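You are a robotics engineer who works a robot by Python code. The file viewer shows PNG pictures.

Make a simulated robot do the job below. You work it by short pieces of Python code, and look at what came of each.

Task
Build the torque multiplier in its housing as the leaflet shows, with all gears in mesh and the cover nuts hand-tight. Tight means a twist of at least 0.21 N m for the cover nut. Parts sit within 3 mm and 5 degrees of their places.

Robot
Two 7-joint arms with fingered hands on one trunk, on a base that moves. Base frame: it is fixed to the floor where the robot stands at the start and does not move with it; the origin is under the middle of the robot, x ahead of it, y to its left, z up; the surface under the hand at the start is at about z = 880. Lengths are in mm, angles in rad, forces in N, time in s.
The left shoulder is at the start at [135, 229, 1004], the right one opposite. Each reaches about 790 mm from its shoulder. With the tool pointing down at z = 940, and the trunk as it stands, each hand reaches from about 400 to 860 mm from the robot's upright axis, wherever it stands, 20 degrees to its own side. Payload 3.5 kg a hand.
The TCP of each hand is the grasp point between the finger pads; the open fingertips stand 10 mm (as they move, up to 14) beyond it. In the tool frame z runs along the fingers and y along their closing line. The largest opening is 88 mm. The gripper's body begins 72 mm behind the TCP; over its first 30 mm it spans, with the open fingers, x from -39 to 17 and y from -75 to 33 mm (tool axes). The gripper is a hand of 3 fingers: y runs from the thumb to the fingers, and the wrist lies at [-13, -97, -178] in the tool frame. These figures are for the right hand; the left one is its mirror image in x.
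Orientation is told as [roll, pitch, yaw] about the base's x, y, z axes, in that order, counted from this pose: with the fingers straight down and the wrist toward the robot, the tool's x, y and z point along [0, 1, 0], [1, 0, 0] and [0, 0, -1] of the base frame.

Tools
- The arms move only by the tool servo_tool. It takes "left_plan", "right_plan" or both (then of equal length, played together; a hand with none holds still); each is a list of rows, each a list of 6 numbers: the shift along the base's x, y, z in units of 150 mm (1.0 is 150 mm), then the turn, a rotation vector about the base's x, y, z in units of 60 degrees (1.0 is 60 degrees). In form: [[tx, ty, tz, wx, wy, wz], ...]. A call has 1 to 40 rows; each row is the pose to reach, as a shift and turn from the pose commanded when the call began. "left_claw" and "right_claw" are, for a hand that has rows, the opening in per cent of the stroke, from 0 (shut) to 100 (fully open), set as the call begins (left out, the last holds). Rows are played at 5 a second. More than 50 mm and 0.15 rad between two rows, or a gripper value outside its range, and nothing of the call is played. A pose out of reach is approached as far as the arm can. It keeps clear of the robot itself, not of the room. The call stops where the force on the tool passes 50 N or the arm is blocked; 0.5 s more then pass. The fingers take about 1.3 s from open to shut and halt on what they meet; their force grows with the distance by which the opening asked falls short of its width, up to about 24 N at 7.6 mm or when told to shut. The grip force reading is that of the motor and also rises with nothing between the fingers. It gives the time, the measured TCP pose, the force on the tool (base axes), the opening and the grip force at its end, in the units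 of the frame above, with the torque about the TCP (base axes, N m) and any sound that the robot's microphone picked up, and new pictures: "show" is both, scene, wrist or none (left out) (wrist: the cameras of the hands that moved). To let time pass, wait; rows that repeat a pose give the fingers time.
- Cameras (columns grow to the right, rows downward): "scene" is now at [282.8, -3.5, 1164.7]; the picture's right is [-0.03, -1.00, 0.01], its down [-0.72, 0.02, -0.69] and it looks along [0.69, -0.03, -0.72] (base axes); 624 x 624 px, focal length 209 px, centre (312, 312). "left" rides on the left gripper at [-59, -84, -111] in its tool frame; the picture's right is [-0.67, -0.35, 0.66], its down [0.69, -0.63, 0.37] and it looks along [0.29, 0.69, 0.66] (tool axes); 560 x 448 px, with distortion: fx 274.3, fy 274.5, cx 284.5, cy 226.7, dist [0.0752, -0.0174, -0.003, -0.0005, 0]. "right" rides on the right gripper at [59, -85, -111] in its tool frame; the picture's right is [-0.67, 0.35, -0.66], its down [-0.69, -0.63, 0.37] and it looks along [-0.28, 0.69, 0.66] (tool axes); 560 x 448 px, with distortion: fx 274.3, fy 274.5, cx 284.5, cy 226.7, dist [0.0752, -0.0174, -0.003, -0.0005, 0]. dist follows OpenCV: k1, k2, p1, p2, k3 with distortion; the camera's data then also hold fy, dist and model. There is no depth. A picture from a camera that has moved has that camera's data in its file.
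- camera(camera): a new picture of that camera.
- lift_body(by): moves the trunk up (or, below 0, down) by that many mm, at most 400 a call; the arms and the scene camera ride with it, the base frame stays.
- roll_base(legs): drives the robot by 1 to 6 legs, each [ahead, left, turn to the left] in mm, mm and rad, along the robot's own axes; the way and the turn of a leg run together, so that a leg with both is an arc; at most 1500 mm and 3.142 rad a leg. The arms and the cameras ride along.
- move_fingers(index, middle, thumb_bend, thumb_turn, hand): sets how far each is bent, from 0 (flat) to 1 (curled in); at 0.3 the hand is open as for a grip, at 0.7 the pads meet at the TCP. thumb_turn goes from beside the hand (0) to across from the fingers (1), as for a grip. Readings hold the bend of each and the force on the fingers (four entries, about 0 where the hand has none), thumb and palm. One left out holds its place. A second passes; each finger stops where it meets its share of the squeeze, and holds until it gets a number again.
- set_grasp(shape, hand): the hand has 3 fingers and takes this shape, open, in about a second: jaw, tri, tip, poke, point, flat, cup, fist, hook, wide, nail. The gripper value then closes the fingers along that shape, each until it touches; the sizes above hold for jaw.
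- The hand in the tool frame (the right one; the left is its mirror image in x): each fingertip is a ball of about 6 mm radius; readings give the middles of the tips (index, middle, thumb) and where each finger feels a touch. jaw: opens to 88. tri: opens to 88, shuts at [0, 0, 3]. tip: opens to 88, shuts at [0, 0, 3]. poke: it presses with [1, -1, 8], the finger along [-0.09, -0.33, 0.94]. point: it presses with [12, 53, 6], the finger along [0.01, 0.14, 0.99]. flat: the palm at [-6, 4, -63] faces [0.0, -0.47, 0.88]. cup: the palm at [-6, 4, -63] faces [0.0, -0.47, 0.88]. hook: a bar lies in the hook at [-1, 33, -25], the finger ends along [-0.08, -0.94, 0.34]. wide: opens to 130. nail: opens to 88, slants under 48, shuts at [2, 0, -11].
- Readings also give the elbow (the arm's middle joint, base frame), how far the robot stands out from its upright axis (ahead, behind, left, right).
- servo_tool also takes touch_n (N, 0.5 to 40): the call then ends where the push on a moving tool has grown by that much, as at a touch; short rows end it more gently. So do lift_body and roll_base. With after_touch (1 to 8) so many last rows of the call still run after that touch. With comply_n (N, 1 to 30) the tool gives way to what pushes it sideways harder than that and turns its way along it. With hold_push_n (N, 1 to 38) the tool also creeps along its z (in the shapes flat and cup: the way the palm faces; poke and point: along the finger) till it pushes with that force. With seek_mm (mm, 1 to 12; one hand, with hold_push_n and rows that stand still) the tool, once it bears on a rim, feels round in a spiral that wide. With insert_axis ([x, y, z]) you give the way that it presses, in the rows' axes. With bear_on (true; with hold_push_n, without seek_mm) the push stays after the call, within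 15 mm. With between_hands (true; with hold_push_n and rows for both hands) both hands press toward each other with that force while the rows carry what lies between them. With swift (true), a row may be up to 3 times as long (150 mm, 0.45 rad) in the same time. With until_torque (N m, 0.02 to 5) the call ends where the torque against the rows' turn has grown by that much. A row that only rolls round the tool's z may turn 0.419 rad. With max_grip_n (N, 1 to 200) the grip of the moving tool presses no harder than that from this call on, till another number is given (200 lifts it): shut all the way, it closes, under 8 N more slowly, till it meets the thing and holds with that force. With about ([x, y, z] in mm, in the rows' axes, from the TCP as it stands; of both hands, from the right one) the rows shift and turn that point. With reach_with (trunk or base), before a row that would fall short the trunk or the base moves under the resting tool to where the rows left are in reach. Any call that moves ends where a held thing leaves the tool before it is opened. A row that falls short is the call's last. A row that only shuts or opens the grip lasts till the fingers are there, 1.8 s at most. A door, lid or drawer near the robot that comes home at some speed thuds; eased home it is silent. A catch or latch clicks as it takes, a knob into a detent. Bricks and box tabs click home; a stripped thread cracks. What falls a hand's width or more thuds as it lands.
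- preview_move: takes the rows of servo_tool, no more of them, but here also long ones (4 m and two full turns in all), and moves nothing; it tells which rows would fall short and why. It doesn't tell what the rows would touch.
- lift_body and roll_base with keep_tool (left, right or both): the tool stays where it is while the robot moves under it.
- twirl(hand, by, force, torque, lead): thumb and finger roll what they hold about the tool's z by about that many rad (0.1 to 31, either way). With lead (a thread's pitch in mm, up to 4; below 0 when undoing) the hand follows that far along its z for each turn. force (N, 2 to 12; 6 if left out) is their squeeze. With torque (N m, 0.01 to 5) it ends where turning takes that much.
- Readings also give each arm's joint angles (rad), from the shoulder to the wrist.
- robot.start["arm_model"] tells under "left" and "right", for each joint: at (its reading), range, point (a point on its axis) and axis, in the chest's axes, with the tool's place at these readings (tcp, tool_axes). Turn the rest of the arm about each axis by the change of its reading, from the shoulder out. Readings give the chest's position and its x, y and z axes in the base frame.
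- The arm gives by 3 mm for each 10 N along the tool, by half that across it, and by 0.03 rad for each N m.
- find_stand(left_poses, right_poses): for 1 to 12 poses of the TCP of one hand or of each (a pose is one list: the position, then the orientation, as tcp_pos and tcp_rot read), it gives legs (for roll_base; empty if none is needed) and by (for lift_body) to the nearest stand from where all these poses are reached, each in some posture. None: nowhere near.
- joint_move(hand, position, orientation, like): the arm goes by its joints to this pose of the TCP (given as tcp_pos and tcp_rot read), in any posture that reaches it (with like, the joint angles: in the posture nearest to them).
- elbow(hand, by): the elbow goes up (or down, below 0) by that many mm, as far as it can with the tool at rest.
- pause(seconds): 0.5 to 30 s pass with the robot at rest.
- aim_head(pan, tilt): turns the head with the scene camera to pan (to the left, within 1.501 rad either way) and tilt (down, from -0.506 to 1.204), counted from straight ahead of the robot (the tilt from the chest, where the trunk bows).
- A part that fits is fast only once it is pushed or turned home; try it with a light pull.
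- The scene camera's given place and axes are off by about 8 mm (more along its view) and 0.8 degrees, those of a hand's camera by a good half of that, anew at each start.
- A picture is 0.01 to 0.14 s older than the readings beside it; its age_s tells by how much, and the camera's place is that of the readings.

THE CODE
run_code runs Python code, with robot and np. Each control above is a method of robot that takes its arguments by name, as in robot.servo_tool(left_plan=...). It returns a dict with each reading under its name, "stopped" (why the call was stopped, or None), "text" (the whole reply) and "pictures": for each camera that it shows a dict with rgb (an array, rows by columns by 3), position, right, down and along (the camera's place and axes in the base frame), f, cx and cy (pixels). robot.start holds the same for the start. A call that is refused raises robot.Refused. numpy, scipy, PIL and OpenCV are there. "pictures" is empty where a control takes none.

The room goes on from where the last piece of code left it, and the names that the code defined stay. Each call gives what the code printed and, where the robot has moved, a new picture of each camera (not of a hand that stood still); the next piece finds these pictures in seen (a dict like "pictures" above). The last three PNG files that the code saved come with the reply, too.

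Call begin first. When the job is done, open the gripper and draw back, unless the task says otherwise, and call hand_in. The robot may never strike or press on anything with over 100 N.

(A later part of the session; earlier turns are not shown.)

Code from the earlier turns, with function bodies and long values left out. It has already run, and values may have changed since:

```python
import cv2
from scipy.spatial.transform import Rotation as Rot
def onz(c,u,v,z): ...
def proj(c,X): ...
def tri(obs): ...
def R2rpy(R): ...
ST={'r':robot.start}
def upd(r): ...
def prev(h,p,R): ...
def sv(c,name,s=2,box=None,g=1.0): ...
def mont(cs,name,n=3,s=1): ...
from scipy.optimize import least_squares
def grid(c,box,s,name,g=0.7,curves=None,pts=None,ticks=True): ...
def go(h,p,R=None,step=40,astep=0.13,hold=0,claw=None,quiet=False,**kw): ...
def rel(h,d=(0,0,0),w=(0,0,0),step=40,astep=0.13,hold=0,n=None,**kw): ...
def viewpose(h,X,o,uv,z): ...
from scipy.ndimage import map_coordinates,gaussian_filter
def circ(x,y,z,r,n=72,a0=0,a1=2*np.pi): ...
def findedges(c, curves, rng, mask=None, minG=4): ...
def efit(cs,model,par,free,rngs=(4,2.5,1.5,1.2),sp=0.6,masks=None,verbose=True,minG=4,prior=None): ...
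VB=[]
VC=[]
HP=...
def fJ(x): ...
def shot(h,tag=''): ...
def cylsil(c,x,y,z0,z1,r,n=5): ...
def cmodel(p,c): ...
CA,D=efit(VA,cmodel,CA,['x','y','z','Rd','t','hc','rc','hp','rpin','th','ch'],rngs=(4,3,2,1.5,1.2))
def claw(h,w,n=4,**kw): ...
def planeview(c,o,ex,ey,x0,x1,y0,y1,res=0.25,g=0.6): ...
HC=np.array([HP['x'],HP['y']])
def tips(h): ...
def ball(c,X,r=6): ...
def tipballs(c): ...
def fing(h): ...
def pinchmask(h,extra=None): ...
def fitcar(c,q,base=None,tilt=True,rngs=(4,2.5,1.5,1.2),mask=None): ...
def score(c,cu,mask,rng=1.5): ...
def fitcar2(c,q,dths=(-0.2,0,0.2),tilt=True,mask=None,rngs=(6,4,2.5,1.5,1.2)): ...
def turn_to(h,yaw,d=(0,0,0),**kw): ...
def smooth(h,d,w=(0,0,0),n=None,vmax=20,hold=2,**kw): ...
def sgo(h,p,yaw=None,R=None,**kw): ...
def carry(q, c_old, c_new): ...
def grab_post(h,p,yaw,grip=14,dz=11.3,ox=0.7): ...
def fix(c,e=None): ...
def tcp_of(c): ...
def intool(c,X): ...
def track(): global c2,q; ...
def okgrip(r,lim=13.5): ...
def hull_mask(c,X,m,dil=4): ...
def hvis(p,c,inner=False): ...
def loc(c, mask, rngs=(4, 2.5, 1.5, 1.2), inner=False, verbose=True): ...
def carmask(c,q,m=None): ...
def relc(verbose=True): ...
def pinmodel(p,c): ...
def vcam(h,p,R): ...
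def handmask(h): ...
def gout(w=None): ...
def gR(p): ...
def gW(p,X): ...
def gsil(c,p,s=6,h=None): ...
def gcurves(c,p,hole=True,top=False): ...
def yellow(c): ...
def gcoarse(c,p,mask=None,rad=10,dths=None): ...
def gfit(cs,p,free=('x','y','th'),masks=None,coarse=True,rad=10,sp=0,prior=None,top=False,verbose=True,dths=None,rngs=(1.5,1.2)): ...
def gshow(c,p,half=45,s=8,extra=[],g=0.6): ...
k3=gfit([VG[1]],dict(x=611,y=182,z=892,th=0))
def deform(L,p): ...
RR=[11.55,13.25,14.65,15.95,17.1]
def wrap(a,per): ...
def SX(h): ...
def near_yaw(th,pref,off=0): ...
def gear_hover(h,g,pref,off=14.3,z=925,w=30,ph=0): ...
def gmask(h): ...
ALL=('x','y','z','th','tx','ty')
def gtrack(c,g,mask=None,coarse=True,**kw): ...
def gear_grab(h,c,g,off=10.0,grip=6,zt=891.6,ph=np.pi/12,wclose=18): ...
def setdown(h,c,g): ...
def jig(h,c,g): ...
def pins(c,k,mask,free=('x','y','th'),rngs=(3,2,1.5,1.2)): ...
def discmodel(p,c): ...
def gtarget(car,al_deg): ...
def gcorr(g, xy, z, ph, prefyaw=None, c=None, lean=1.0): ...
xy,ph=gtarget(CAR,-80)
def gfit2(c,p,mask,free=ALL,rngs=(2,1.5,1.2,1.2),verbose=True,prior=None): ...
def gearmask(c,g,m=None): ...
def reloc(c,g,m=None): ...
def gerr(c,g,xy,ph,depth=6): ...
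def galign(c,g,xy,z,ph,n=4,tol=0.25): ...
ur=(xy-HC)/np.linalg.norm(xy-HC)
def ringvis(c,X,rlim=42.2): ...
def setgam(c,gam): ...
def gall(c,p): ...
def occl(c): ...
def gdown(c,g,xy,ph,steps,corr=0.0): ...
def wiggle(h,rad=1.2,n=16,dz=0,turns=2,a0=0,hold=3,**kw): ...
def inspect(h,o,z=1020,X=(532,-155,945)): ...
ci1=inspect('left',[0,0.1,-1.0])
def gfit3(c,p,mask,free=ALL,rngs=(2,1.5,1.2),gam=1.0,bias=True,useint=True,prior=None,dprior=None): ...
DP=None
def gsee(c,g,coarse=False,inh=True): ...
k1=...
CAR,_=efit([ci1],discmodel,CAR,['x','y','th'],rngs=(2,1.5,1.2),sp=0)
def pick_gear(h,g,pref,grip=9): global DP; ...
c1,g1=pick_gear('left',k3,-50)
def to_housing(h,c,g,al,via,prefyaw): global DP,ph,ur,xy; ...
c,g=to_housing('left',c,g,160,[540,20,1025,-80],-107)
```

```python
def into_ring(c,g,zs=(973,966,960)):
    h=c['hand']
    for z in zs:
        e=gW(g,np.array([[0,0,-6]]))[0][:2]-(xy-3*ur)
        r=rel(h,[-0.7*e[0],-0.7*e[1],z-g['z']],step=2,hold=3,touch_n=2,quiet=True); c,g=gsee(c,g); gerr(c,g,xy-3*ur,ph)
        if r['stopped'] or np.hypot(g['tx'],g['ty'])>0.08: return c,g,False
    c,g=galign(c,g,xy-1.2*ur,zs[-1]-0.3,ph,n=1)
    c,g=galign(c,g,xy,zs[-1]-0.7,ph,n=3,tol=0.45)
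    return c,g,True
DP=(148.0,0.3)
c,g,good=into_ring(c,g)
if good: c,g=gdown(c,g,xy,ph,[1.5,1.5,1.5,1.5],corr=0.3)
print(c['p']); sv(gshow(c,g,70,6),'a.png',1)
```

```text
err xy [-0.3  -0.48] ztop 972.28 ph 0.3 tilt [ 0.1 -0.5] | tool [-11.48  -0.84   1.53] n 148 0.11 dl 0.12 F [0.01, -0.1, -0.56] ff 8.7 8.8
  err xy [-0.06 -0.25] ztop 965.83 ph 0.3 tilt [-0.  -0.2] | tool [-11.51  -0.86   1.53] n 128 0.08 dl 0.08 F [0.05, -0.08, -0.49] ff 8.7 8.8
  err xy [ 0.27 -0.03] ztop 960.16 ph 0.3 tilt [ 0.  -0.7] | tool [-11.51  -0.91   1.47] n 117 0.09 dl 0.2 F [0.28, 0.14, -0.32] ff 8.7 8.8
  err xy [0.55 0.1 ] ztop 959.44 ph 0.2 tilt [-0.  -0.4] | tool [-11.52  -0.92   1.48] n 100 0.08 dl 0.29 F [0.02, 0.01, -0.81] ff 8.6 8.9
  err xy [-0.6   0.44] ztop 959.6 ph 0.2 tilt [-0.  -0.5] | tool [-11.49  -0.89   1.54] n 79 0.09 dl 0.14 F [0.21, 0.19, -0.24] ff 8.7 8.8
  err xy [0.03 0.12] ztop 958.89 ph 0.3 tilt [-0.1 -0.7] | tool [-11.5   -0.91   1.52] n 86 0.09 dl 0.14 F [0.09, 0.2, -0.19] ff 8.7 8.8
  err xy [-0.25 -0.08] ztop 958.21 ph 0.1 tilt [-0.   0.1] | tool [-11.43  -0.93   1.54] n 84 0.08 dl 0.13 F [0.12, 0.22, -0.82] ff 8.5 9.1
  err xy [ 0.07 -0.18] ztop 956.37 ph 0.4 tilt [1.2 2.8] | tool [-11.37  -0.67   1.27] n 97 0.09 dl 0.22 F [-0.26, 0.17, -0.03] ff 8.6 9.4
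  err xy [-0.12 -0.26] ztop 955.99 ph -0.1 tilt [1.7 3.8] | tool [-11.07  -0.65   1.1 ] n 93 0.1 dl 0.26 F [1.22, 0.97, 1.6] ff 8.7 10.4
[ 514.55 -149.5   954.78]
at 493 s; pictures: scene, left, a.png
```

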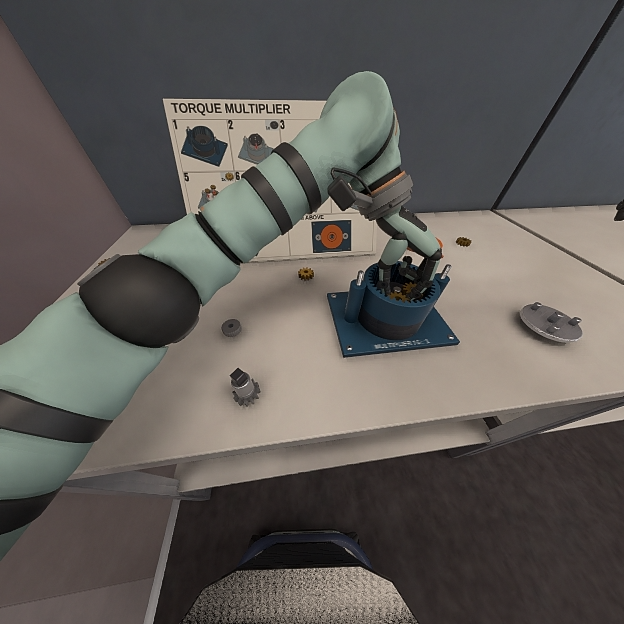

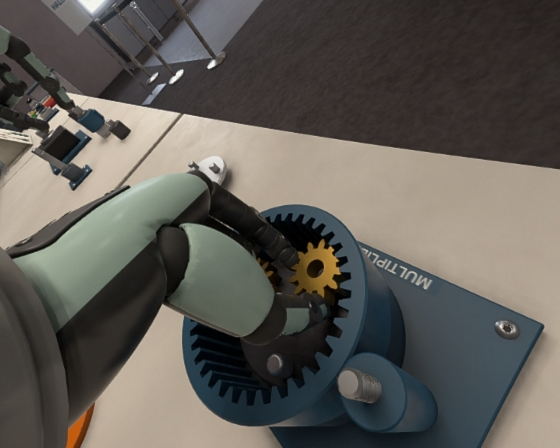

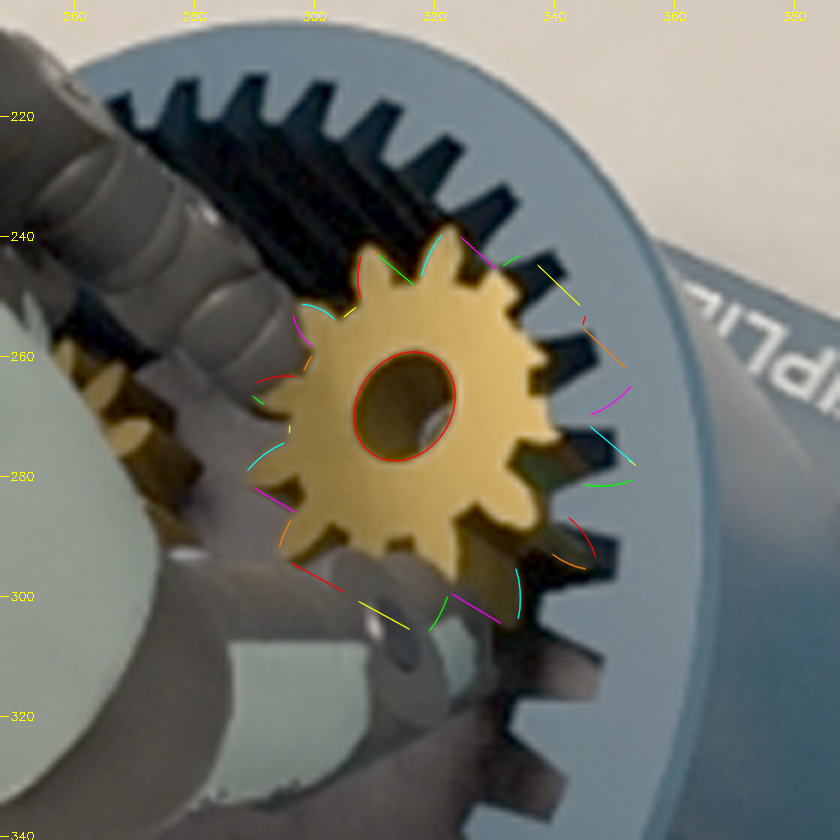

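```python
def seat(c,g,zend,maxit=14):
    h=c['hand']; tries=0
    for i in range(maxit):
        F=np.array(ST['r'][h+'_mean force']); load=F[2]+0.55
        if load>0.9 or np.hypot(g['tx'],g['ty'])>np.radians(5):
            if g['z']<zend+2.5: return c,g,True
            tries+=1
            if tries>3: return c,g,False
            rel(h,[np.clip(0.4*F[0],-.6,.6),np.clip(0.4*F[1],-.6,.6),0],hold=1,quiet=True); wiggle(h,1.0+0.2*tries,20); c,g=gsee(c,g); print('wig',end=''); gerr(c,g,xy,ph); continue
        if g['z']<zend+0.8: return c,g,True
        w=-0.6*np.array([g['tx'],g['ty'],0]) if np.hypot(g['tx'],g['ty'])>np.radians(2) else np.zeros(3)
        X=gW(g,np.array([[0,0,-10]]))[0]; d=Rot.from_rotvec(w).apply(c['p']-X)+X-c['p']
        lat=np.clip(0.3*F[:2],-.4,.4)*(np.hypot(*F[:2])>0.7)
        r=rel(h,d+[lat[0],lat[1],-min(1.8,g['z']-zend)],w,n=2,hold=3,touch_n=2.5,quiet=True); c,g=gsee(c,g); gerr(c,g,xy,ph)
        if r['stopped']: upd(robot.pause(seconds=0.5))
    return c,g,False
c,g,good=seat(c,g,948); print(good,c['p']); sv(gshow(c,g,70,6),'a.png',1)
```

```text
wig  err xy [0.11 0.29] ztop 954.98 ph 0.7 tilt [ 0.5 -0.5] | tool [-11.58  -0.78   1.52] n 78 0.07 dl 0.13 F [-0.75, 0.09, -0.85] ff 6.7 5.9
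  err xy [ 0.05 -0.04] ztop 953.05 ph 0.4 tilt [1.1 0.5] | tool [-11.44  -0.8    1.43] n 76 0.1 dl 0.18 F [-0.64, 0.53, -0.36] ff 6.3 6.4
  err xy [0.   0.65] ztop 951.19 ph 1.0 tilt [ 0.1 -0.8] | tool [-11.09  -1.04   1.51] n 61 0.08 dl 0.15 F [-0.39, -0.04, -0.63] ff 7.8 7.3
  err xy [0.08 0.61] ztop 949.31 ph 0.7 tilt [0.4 1.6] | tool [-11.38  -0.42   1.16] n 64 0.11 dl 0.25 F [-1.56, -0.42, -0.19] ff 4.8 4.1
  err xy [-0.08  0.6 ] ztop 947.29 ph -1.2 tilt [-0.4 -1.9] | tool [-10.99  -1.17   1.6 ] n 51 0.08 dl 0.15 F [-0.34, 0.07, -0.55] ff 6.9 6.6
True [ 513.87 -148.93  946.59]
at 504 s; pictures: scene, left, a.png
```

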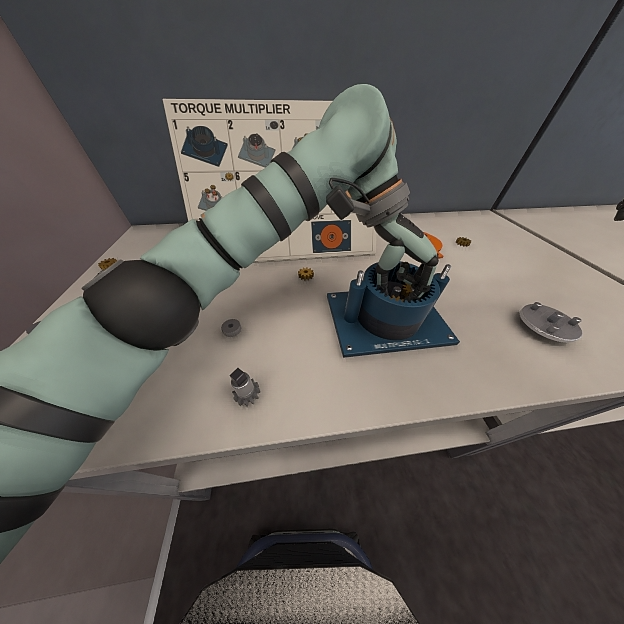

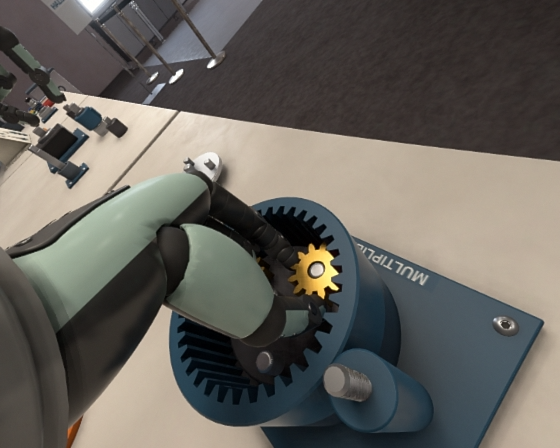

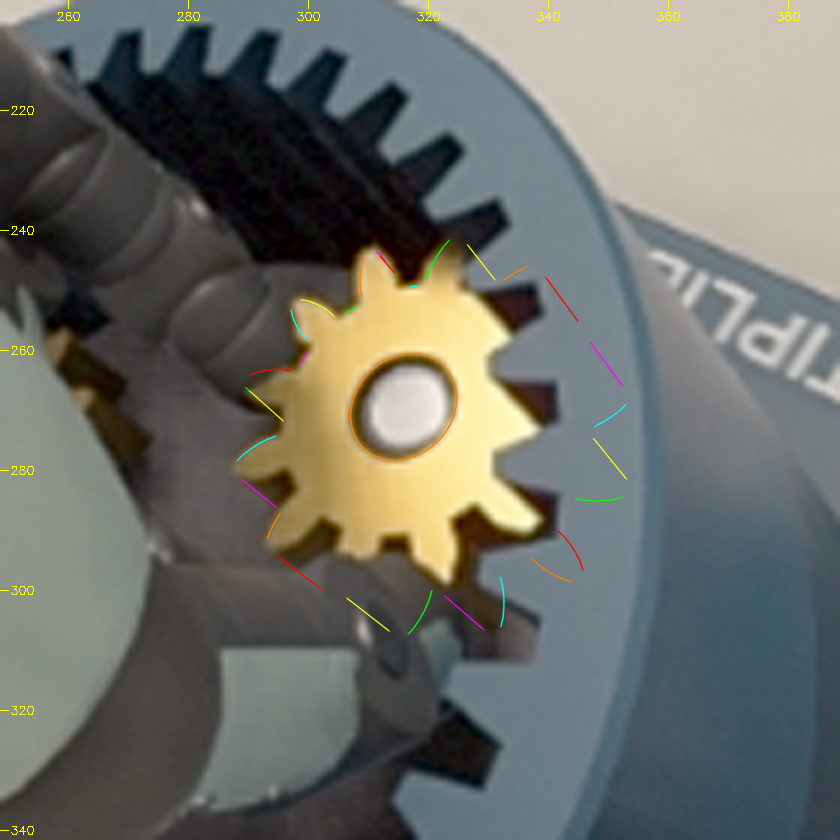

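```python
def release(h):
    claw(h,29,7); fing(h)
    r=rel(h,np.r_[-1.5*ur,10],step=2,hold=2,touch_n=3,quiet=True)
    if not r['stopped']: rel(h,np.r_[-6*ur,30],step=6,hold=1,quiet=True); rel(h,[0,0,35],quiet=True)
release('left')
ci2=inspect('left',[0,0.1,-1.0])
CAR,_=efit([ci2],discmodel,CAR,['x','y','th'],rngs=(2,1.5,1.2),sp=0); print(np.degrees(CAR['th']))
def chk(c,al,z=945):
    x_,p_=gtarget(CAR,al); k=gfit3(c,dict(x=x_[0],y=x_[1],z=z,th=p_,tx=0,ty=0),handmask(c['hand']),rngs=(3,2,1.5,1.2)); print(al,np.round([k['x']-x_[0],k['y']-x_[1],k['z']],2),'ph',round(np.degrees(wrap(k['th']-p_,np.pi/6)),1),'tilt',np.degrees([k['tx'],k['ty']]),k['n'],round(k['res'],2)); return k
for al in(-80,160): chk(ci2,al)
grid(ci2,(310,140,510,340),5,'a.png',0.5,pinmodel(CAR,ci2))
go('left',[540,150,1030],[0,0,-0.6],quiet=True)
cv=fix(VC[0]); X=onz(cv,235,245,892); g6=gfit([cv],dict(x=X[0],y=X[1],z=892,th=0))
for yaw in(-60,-45,-30,-15,0): print(yaw,prev('right',[g6['x']-5,g6['y']-8,892],[0,0,np.radians(yaw)]).split('\n')[0][:160])
```

```text
tips [[-0.3, 20.3, 4.1], [7.0, -2.9, -40.1], [2.0, -20.6, 2.1]] ff [0.0, 0.1, 0.0, 0.0, 0.0, 0.1] w 27.7 gf 0.1 meanF [0.11, -0.03, 0.04]
{'x': 532.292, 'y': -155.862, 'th': -1.376} med 0.369 n [139]
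-78.82100856604846
-80 [ -0.75   1.   945.89] ph 2.9 tilt [-0.48 -0.69] 296 0.12
160 [ -0.72   1.43 947.11] ph 3.3 tilt [-1.18  0.78] 184 0.12
   gear sc 186 pos [ 798.88 -434.01  892.  ] th -13.3 tilt [0. 0.] tool [ 0.71 73.39 98.06]
-60 right hand would fall short: row 8 (row 8: the arm is stretched; short by 24.0 mm and 0.052 rad; no clear posture reaches the last pose from here; it does with 
-45 right hand would fall short: row 8 (row 8: the arm is stretched; short by 10.0 mm and 0.017 rad; the last pose is in reach with the trunk moved by -50.0 mm; wit
-30 right hand would fall short: row 8 (row 8: joint 7 at its end (1 is at the shoulder); short by 4.0 mm and 0.0 rad; another posture of the arm reaches the last p
-15 right hand would fall short: row 7, 8 (row 7: joint 7 at its end (1 is at the shoulder); short by 35.0 mm and 0.017 rad; the last pose is in reach with the trun
0 right hand would fall short: row 4, 5, 6, 7, 8 (row 4: joint 7 at its end (1 is at the shoulder); short by 32.0 mm and 0.035 rad; the last pose is in reach with
at 514 s; pictures: scene, left, a.png
```

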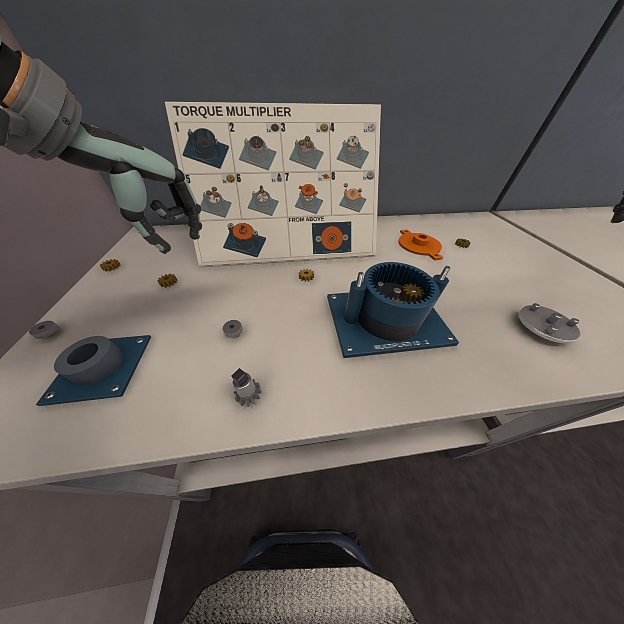

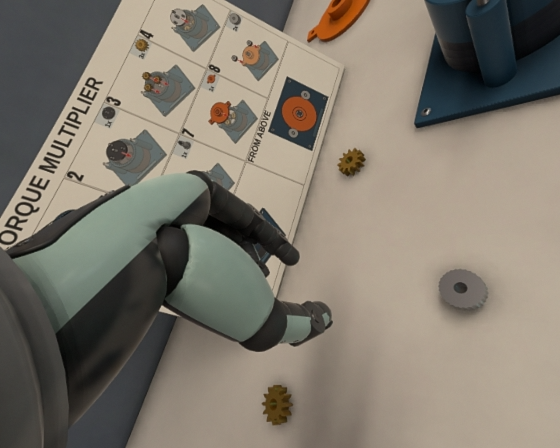

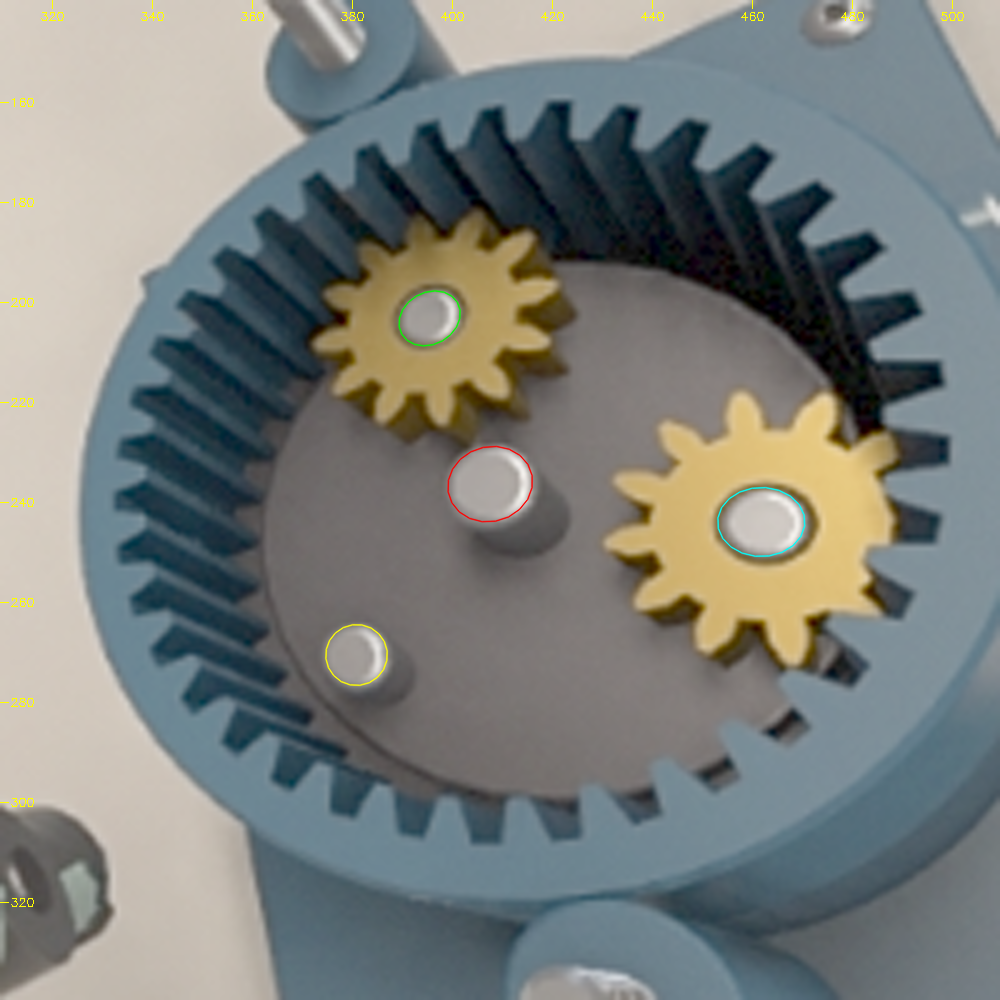

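```python
claw('right',34,5)
go('right',[500,-260,1030],[0,0,-0.3],quiet=True)
ci3=inspect('right',[0,0.1,0.25]); ci4=inspect('right',[0,0.1,-0.9])
CAR,_=efit([ci2,ci3,ci4],discmodel,CAR,['x','y','z','th'],rngs=(2,1.5,1.2),sp=0); print(np.degrees(CAR['th']))
def pin1(p,c): return [circ(p['x'],p['y'],p['z'],p['r'],24)]
x_,_=gtarget(CAR,40); pp,_=efit([ci2,ci3,ci4],pin1,dict(x=x_[0],y=x_[1],z=944,r=4.0),['x','y','z','r'],rngs=(2,1.5,1.2),sp=0); print(x_)
mont([grid(k,(u[0]-20,u[1]-20,u[0]+20,u[1]+20),12,None,0.6,pin1(pp,k)) for k in(ci2,ci3,ci4) for u in [proj(k,[pp['x'],pp['y'],944])[0].astype(int)]],'m.png')
go('right',[600,-80,1030],[0,0,-0.4],quiet=True)
c,g=gear_hover('right',dict(x=656.4,y=-12.4,z=892,th=0),np.radians(-25),off=9.8,w=34,ph=np.pi/12,z=945)
```

```text
{'x': 532.19, 'y': -155.485, 'z': 931.924, 'th': -1.375} med 0.364 n [138, 138, 139]
-78.80193398164955
{'x': 554.369, 'y': -135.401, 'z': 945.192, 'r': 4.422} med 0.175 n [25, 25, 25]
[ 554.76 -135.72]
yaw -14.999999999999996 every row is in reach
   gear sc 177 pos [656.77 -12.55 892.  ] th -8.1 tilt [0. 0.] tool [ 9.47  0.04 52.89]
at 526 s; pictures: scene, right, m.png
```

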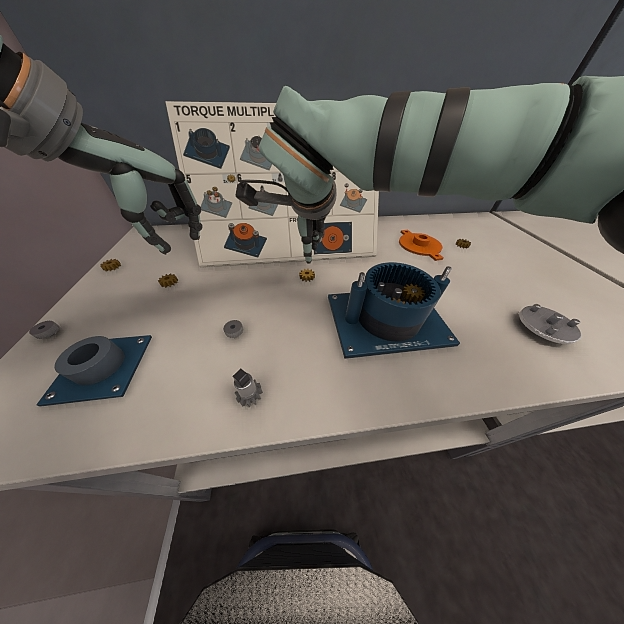

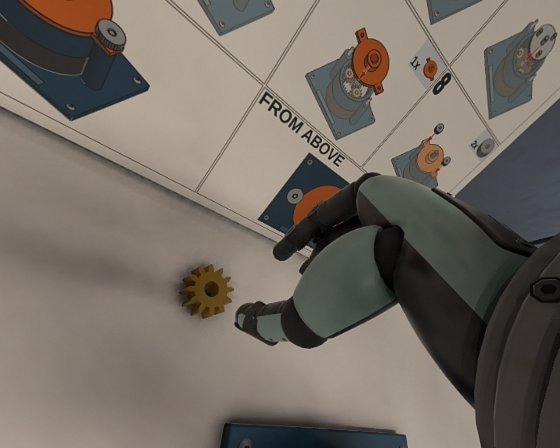

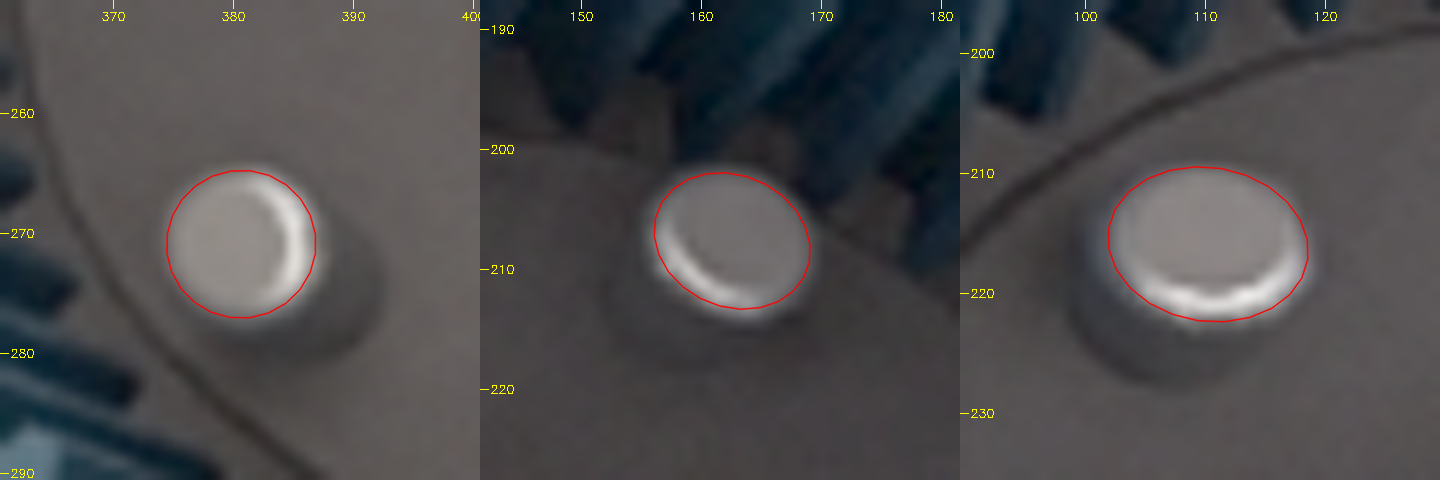

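```python
CAR.update(x=531.95,y=-155.3,z=933.2); DP=None
c1,g1=gear_grab('right',c,g,off=9.8,grip=9,wclose=0)
smooth('right',[0,0,12],n=4,hold=4,quiet=True); fing('right'); c,g=gsee(c1,g1,True,False); gerr(c,g,xy,ph)
im1=gshow(c,g,70,6)
if ST['r']['right_gripper_width']>15 and np.hypot(g['tx'],g['ty'])<0.3:
    smooth('right',[-25,0,15],n=4,quiet=True)
    c,g=to_housing('right',c,g,40,[600,-50,1025,-35],-48); print(g['dist'],np.degrees(R2rpy(c['R'])))
mont([im1,gshow(c,g,70,6,[circ(xy[0],xy[1],945.2,4.4)])],'m.png',2)
```

```text
gear sc 87 pos [656.61 -11.3  892.16] th -8.3 tilt [0. 0.] tool [10.81 -0.53  1.8 ]
  tips [[0.7, 22.6, 2.2], [-7.0, -2.7, -38.9], [-0.6, -24.2, 2.9]] ff [0.1, 0.0, 0.1, 0.0, 0.1, 0.0] w 33.2 gf 0.0 meanF [-0.22, 0.45, -0.07]
   gear sc 73 pos [657.15 -11.98 891.95] th -8.4 tilt [0. 0.] tool [ 9.79  0.22 -0.97]
  tips [[0.4, 17.2, 3.1], [-7.0, -2.0, -48.2], [-0.5, -16.3, 3.2]] ff [4.6, 0.0, 0.0, 0.1, 4.7, 0.0] w 20.6 gf 4.8 meanF [-0.02, -0.05, -0.18]
   gear sc 77 pos [658.58 -11.35 891.96] th -8.9 tilt [0. 0.] tool [10.82  1.07 -0.85]
  tips [[0.3, 16.6, 2.7], [-7.0, -2.0, -48.2], [-0.5, -16.3, 3.2]] ff [5.1, 0.1, 0.0, 0.0, 5.2, 0.1] w 20.7 gf 4.5 meanF [0.25, 0.14, -0.5]
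  err xy [153.72 134.04] ztop 904.13 ph -8.7 tilt [-4.9  1. ] | tool [10.82  0.75 -0.56] n 170 0.12 dl 0.01 F [0.25, 0.14, -0.5] ff 5.1 5.2
[ 554.52 -135.54] 28.16334867917941
[  7.77  -0.33 -45.49] every row is in reach
  tips [[0.3, 16.6, 2.7], [-6.7, -2.2, -48.9], [-0.6, -15.2, 1.1]] ff [8.9, 0.0, 0.0, 0.0, 8.9, 0.1] w 20.4 gf 8.4 meanF [0.05, -0.21, -0.29]
  err xy [0.39 0.12] ztop 988.76 ph 0.9 tilt [-1.1  0.6] | tool [11.33  0.18 -0.61] n 161 0.11 dl 0.13 F [0.05, -0.21, -0.29] ff 8.9 8.9
  err xy [ 0.69 -0.42] ztop 980.69 ph -0.2 tilt [-0.7 -0. ] | tool [11.09  0.68  0.06] n 167 0.14 dl 0.17 F [0.04, -0.08, -0.88] ff 8.8 8.8
  err xy [-0.29  0.46] ztop 982.42 ph -0.2 tilt [-0.4 -0. ] | tool [11.27  0.28 -0.45] n 168 0.13 dl 0.17 F [-0.15, 0.02, -0.62] ff 8.7 8.9
151.54116403671324 [  8.58  -0.19 -46.42]
at 546 s; pictures: scene, right, m.png
```

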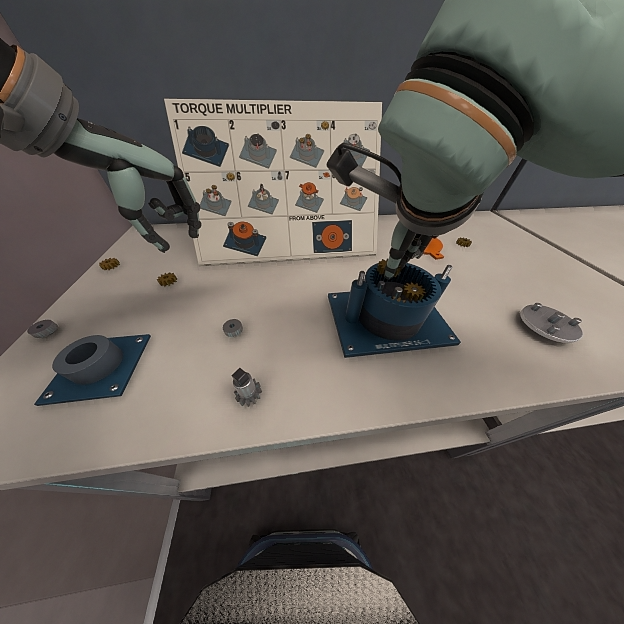

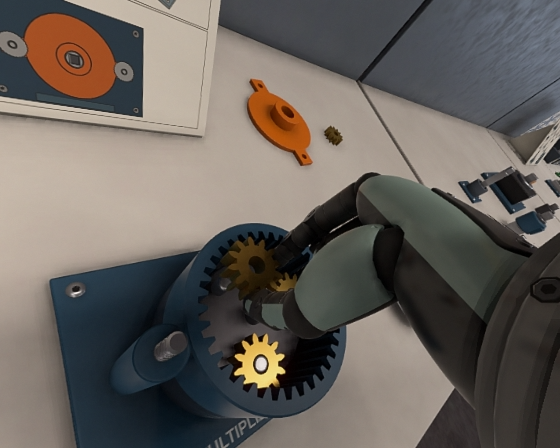

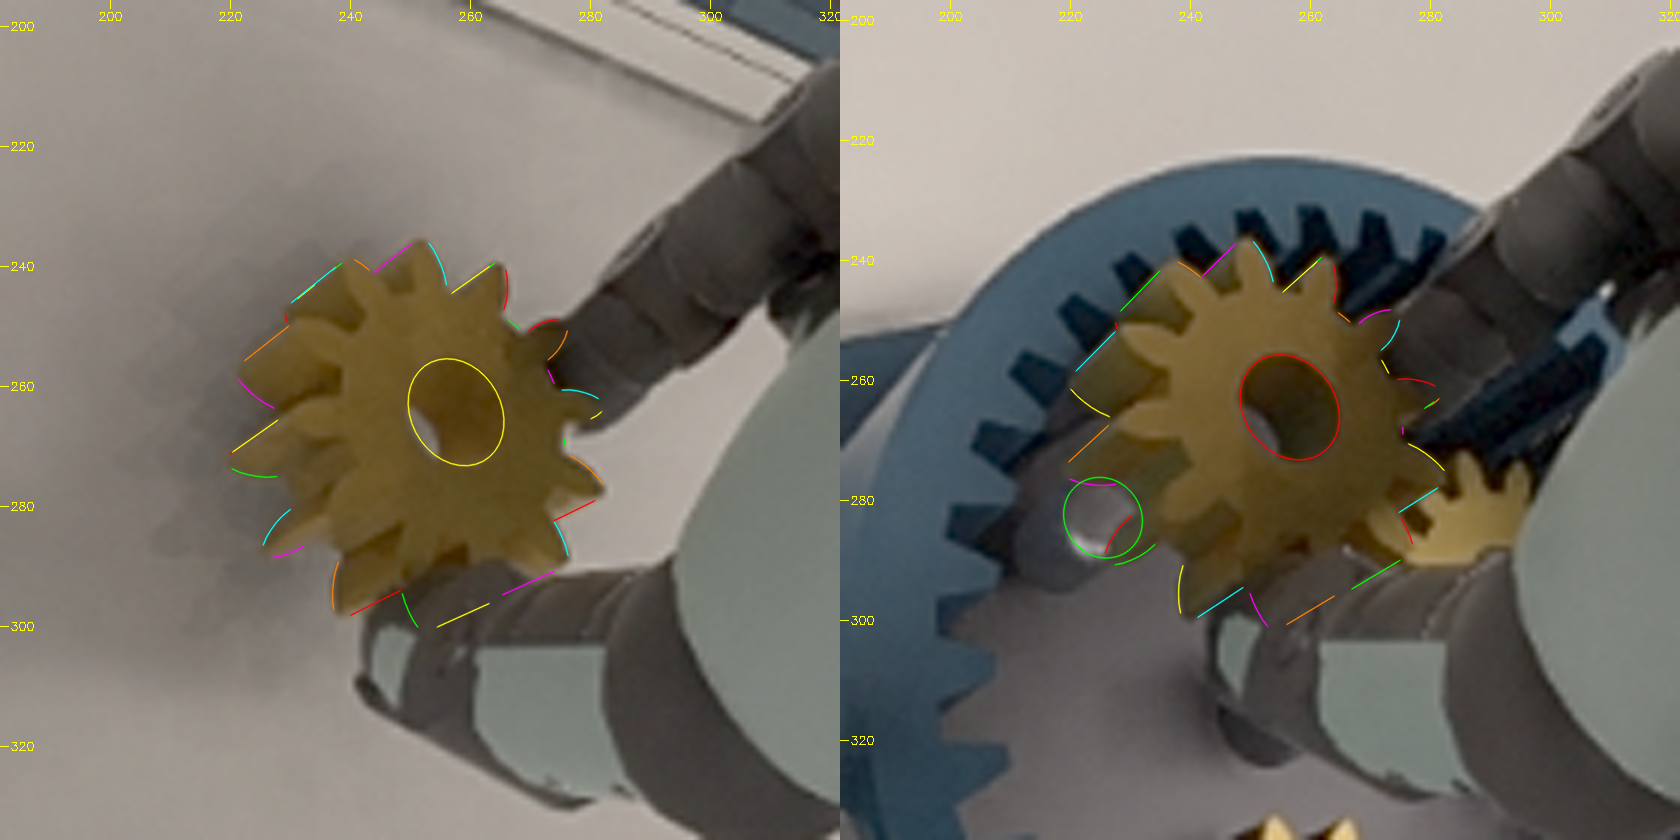

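```python
DP=(152.3,0.3)
c,g,good=into_ring(c,g)
if good: c,g,good=seat(c,g,948)
print(good,c['p']); sv(gshow(c,g,70,6),'a.png',1)
```

```text
err xy [-0.06 -1.05] ztop 972.6 ph -0.1 tilt [-0.5  0. ] | tool [11.04  0.69  0.11] n 169 0.14 dl 0.19 F [0.47, -0.16, -0.81] ff 8.7 9.0
  err xy [0.47 0.41] ztop 965.84 ph -0.1 tilt [-0.5  0.1] | tool [11.09  0.65  0.08] n 146 0.12 dl 0.18 F [0.2, 0.23, -0.69] ff 8.7 8.8
  err xy [-0.06 -0.35] ztop 960.71 ph -0.1 tilt [-0.3  0.2] | tool [11.07  0.65  0.06] n 143 0.13 dl 0.2 F [0.2, -0.28, -0.29] ff 8.8 8.9
  err xy [-0.28 -0.23] ztop 959.55 ph -0.0 tilt [-0.5  0.2] | tool [11.08  0.61  0.05] n 121 0.12 dl 0.23 F [0.01, 0.35, -0.79] ff 8.9 8.9
  err xy [0.12 0.14] ztop 959.29 ph -0.1 tilt [0.3 0.1] | tool [11.06  0.61  0.07] n 105 0.11 dl 0.23 F [0.03, -0.01, -0.5] ff 8.7 8.9
  err xy [ 0.12 -0.03] ztop 957.37 ph -0.9 tilt [-0.1 -0.8] | tool [10.62  0.42  0.1 ] n 99 0.11 dl 0.23 F [-0.07, -0.06, -0.37] ff 9.2 9.9
  err xy [-0.04 -0.4 ] ztop 955.55 ph -1.3 tilt [ 1.1 -2.4] | tool [10.56  0.67 -0.11] n 100 0.1 dl 0.07 F [-0.15, 0.38, 0.04] ff 9.2 9.7
  err xy [-0.12  0.45] ztop 953.11 ph -0.1 tilt [-2.5  0.2] | tool [10.86  0.14  0.38] n 75 0.11 dl 0.29 F [0.7, -0.45, -0.43] ff 8.2 7.3
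  err xy [-0.47  0.67] ztop 951.63 ph -0.6 tilt [ 0.  -1.8] | tool [10.78  0.44  0.18] n 78 0.08 dl 0.13 F [0.39, -0.79, -0.31] ff 8.7 7.0
  err xy [-0.47  0.53] ztop 950.27 ph 0.6 tilt [-0.  -0.8] | tool [10.53  0.32  0.15] n 72 0.11 dl 0.15 F [0.2, -0.68, -0.73] ff 9.1 8.0
  err xy [-0.23  0.57] ztop 948.03 ph 0.3 tilt [-1.4  1.6] | tool [10.81  0.17  0.38] n 71 0.1 dl 0.27 F [0.15, 0.17, -0.38] ff 8.6 8.6
True [ 546.51 -142.07  946.88]
at 560 s; pictures: scene, right, a.png
```

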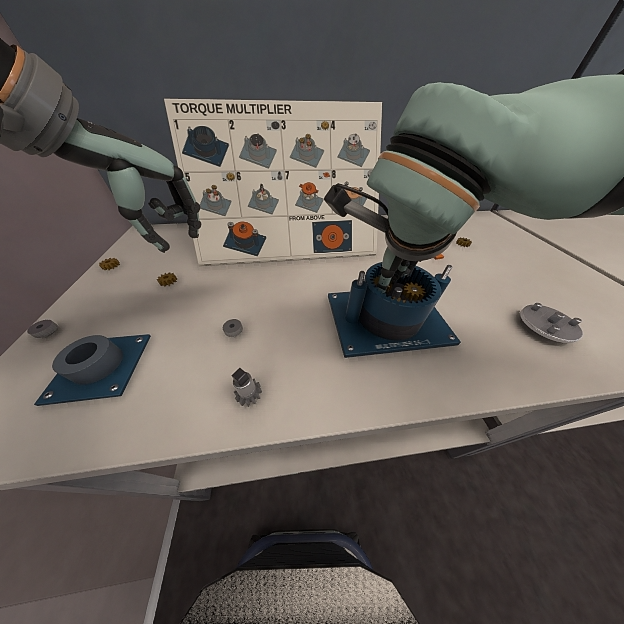

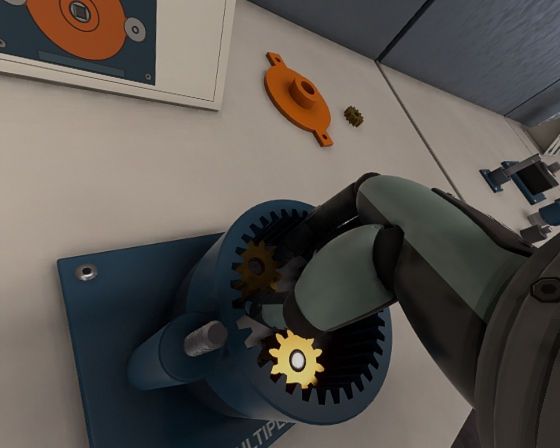

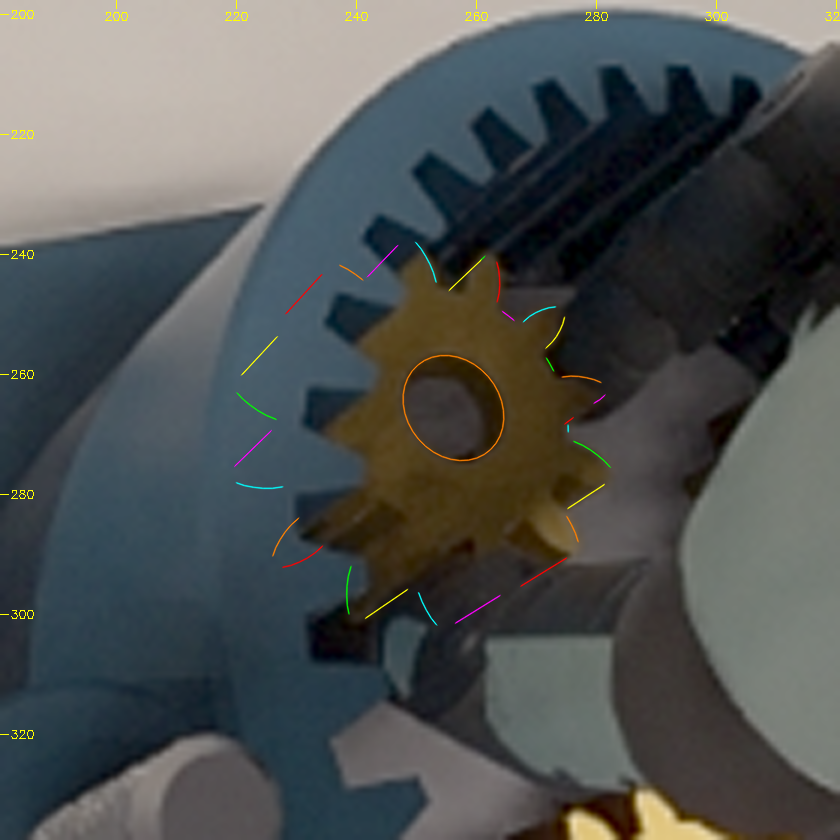

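```python
release('right'); DP=None
ci3=inspect('right',[0,0.1,0.25]); ci4=inspect('right',[0,0.1,-1.2])
PL={}
for al in(-80,160,40):
    a_=chk(ci3,al); b_=chk(ci4,al)
    X,res=tri([(k,*proj(k,[p_['x'],p_['y'],p_['z']])[0]) for k,p_ in((ci3,a_),(ci4,b_))]); th_=(a_['th']+b_['th'])/2; PL[al]=(X,th_)
    d=X[:2]-HC; print('   stereo',X,'r',np.hypot(*d).round(2),'ang',np.degrees(np.arctan2(d[1],d[0])).round(2),'th',np.degrees(th_).round(1))
mont([grid(k,(60,150,240,330),5,None,0.5) for k in(ci3,ci4)],'m.png',2)
VBf=[fix(k) for k in VB]
print(tri([(VBf[0],192,216),(VBf[1],188,229)]),tri([(VBf[0],162,186),(VBf[1],141,246)]),tri([(VBf[0],224,218),(VBf[1],190,191)]),tri([(VBf[0],176,255),(VBf[1],222,256)]))
```

```text
tips [[0.5, 20.0, 3.5], [-8.0, -3.5, -40.2], [-0.3, -20.1, 2.9]] ff [0.0, 0.0, 0.0, 0.0, 0.0, 0.0] w 28.9 gf 0.1 meanF [-0.03, 0.02, -0.17]
-80 [ -0.64   0.49 946.38] ph 2.6 tilt [-0.39 -0.96] 275 0.11
-80 [  0.06   0.3  944.9 ] ph 2.7 tilt [-0.52  0.01] 279 0.14
   stereo [ 537.76 -184.34  944.97] r 29.94 ang -78.52 th -90.7
160 [ -0.44   0.18 945.55] ph 2.4 tilt [ 0.58 -1.05] 203 0.11
160 [ -0.26   0.17 945.11] ph 1.9 tilt [-2.54  1.89] 206 0.12
   stereo [ 503.25 -145.42  945.16] r 30.12 ang 161.45 th 178.2
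40 [ -0.06   0.67 945.76] ph -0.1 tilt [-0.29 -0.76] 313 0.13
40 [ -0.12   1.09 946.38] ph 0.2 tilt [ 0.03 -0.87] 239 0.13
   stereo [ 554.71 -134.74  945.18] r 30.59 ang 41.48 th 28.2
(array([ 507.22, -423.24,  918.37]), [array([ 0.  , -0.23]), array([-0.17,  0.18])]) (array([ 495.44, -394.62,  953.94]), [array([22.11, 34.55]), array([  8.65, -40.49])]) (array([ 489.9 , -401.75,  984.62]), [array([  2.93, -14.16]), array([-13.68,   9.95])]) (array([ 508.67, -456.19,  850.31]), [array([ 14.27, -20.31]), array([-24.68,   7.17])])
at 571 s; pictures: scene, right, m.png
```

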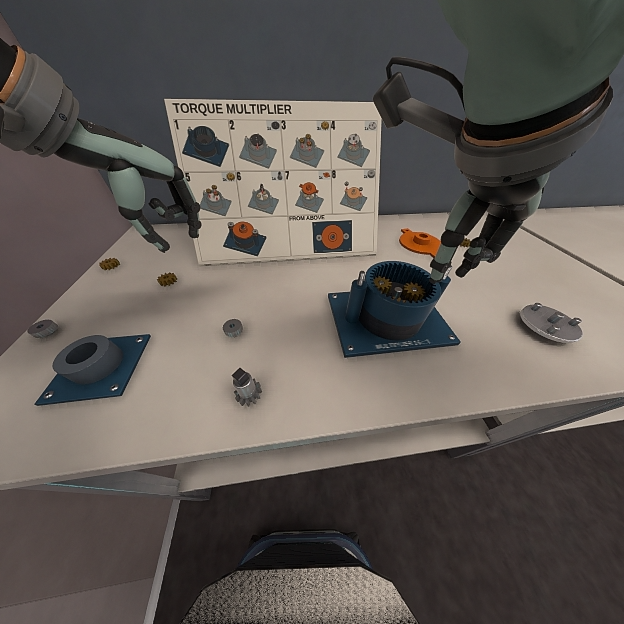

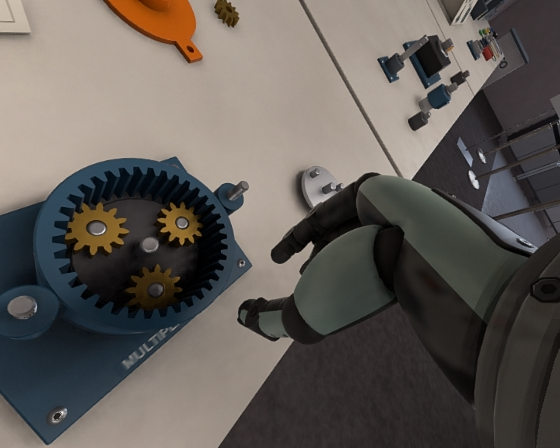

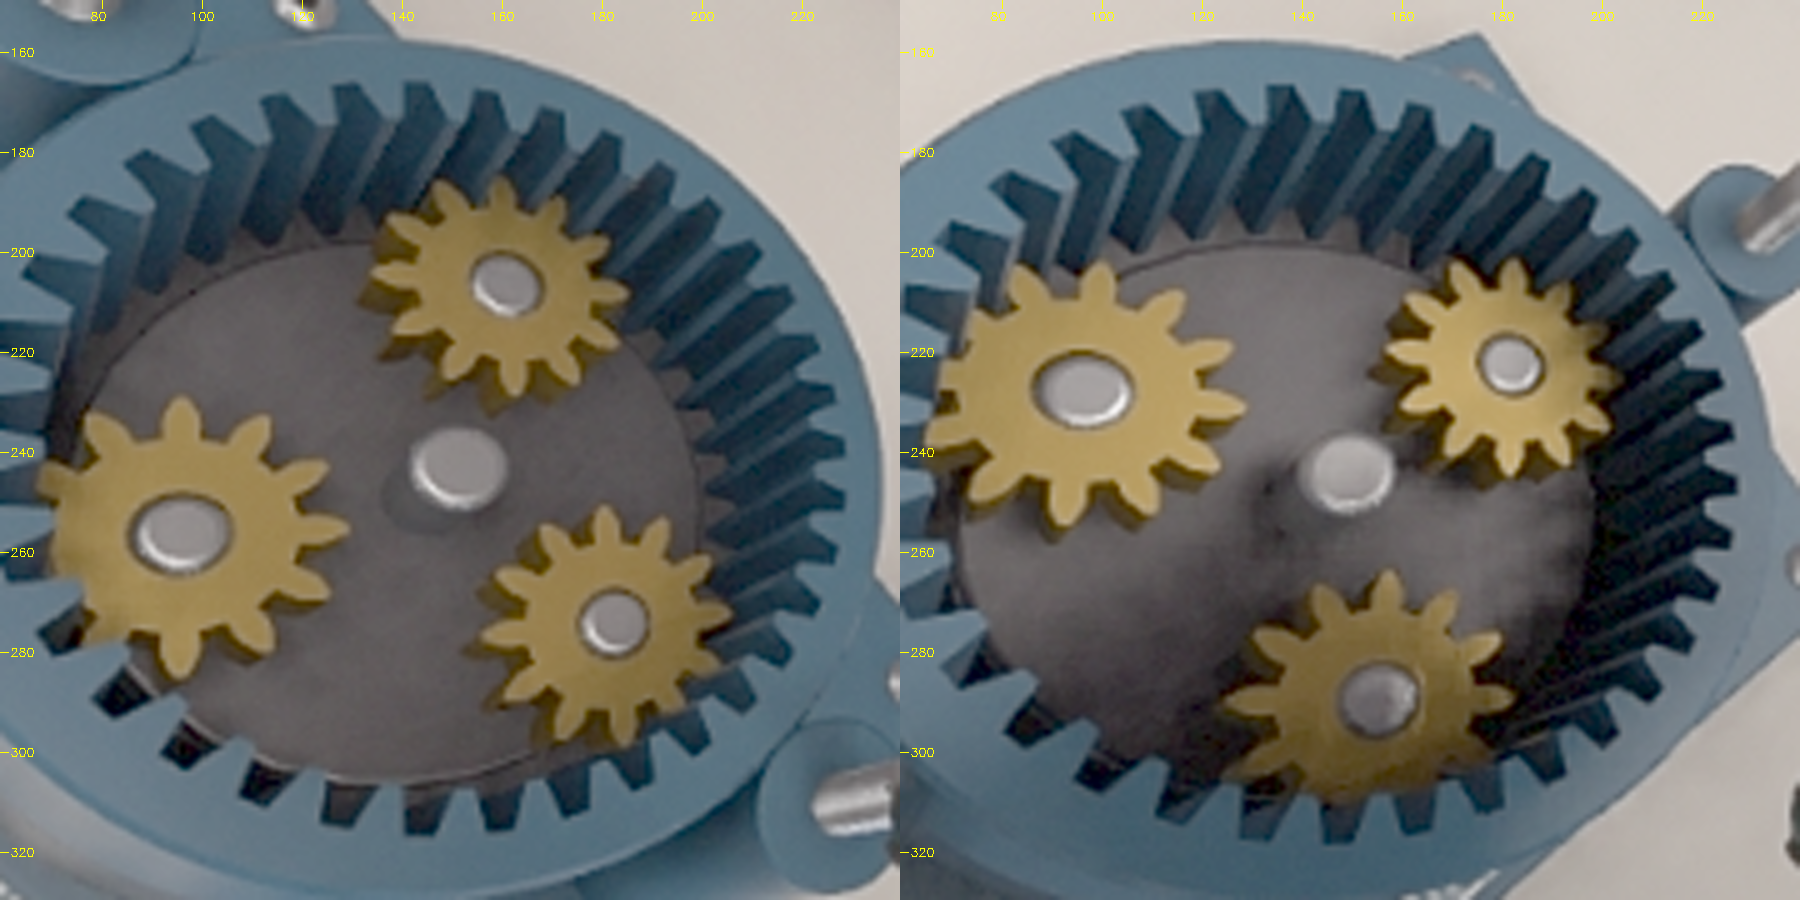

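```python
X=onz(VBf[0],162,186,913); thB=np.arctan2(X[1]+423.2,X[0]-507.2); print(X,np.degrees(thB))
CB,D=efit(VBf,cmodel,dict(CA,x=507.2,y=-423.2,z=901,th=thB),['x','y','z','th'],rngs=(4,3,2,1.5,1.2))
CBb,D=efit(VBf,cmodel,CB,['x','y','z','th','Rd','t','hc','hp','rc','rpin'],rngs=(2,1.5,1.2))
claw('right',21,5); go('right',[500,-330,1020],[0,0,-0.6],quiet=True); go('right',[507,-423,990],[0,0,-0.6],quiet=True); go('right',[507,-423,945],[0,0,-0.6],hold=2,quiet=True)
c=shot('right'); p=fitcar2(c,CB,dths=(0,),tilt=False,mask=handmask('right'))
mont([grid(VBf[0],(100,160,260,320),5,None,0.8,cmodel(CBb,VBf[0])),grid(c,(150,220,310,380),5,None,0.8,cmodel(p,c))],'m.png',2)
```

```text
[ 535.29 -415.3   913.  ] 15.711021638169207
{'x': 507.642, 'y': -423.713, 'z': 901.043, 'th': 0.299} med 0.282 n [217, 209]
[[0.28, 0.09, 0.89], [-0.28, -0.09, -0.23]]
{'x': 507.637, 'y': -423.725, 'z': 900.123, 'th': 0.299, 'Rd': 40.07, 't': 5.404, 'hc': 16.897, 'hp': 11.952, 'rc': 5.637, 'rpin': 4.639} med 0.235 n [213, 208]
[[0.33, -0.02, 0.2], [-0.59, 0.01, -0.2]]
   sc 96 pos [ 507.43 -423.67  899.48] tool [-1.06  0.52 45.86] tilt [0.01 0.01] th 17.6
at 577 s; pictures: scene, right, m.png
```

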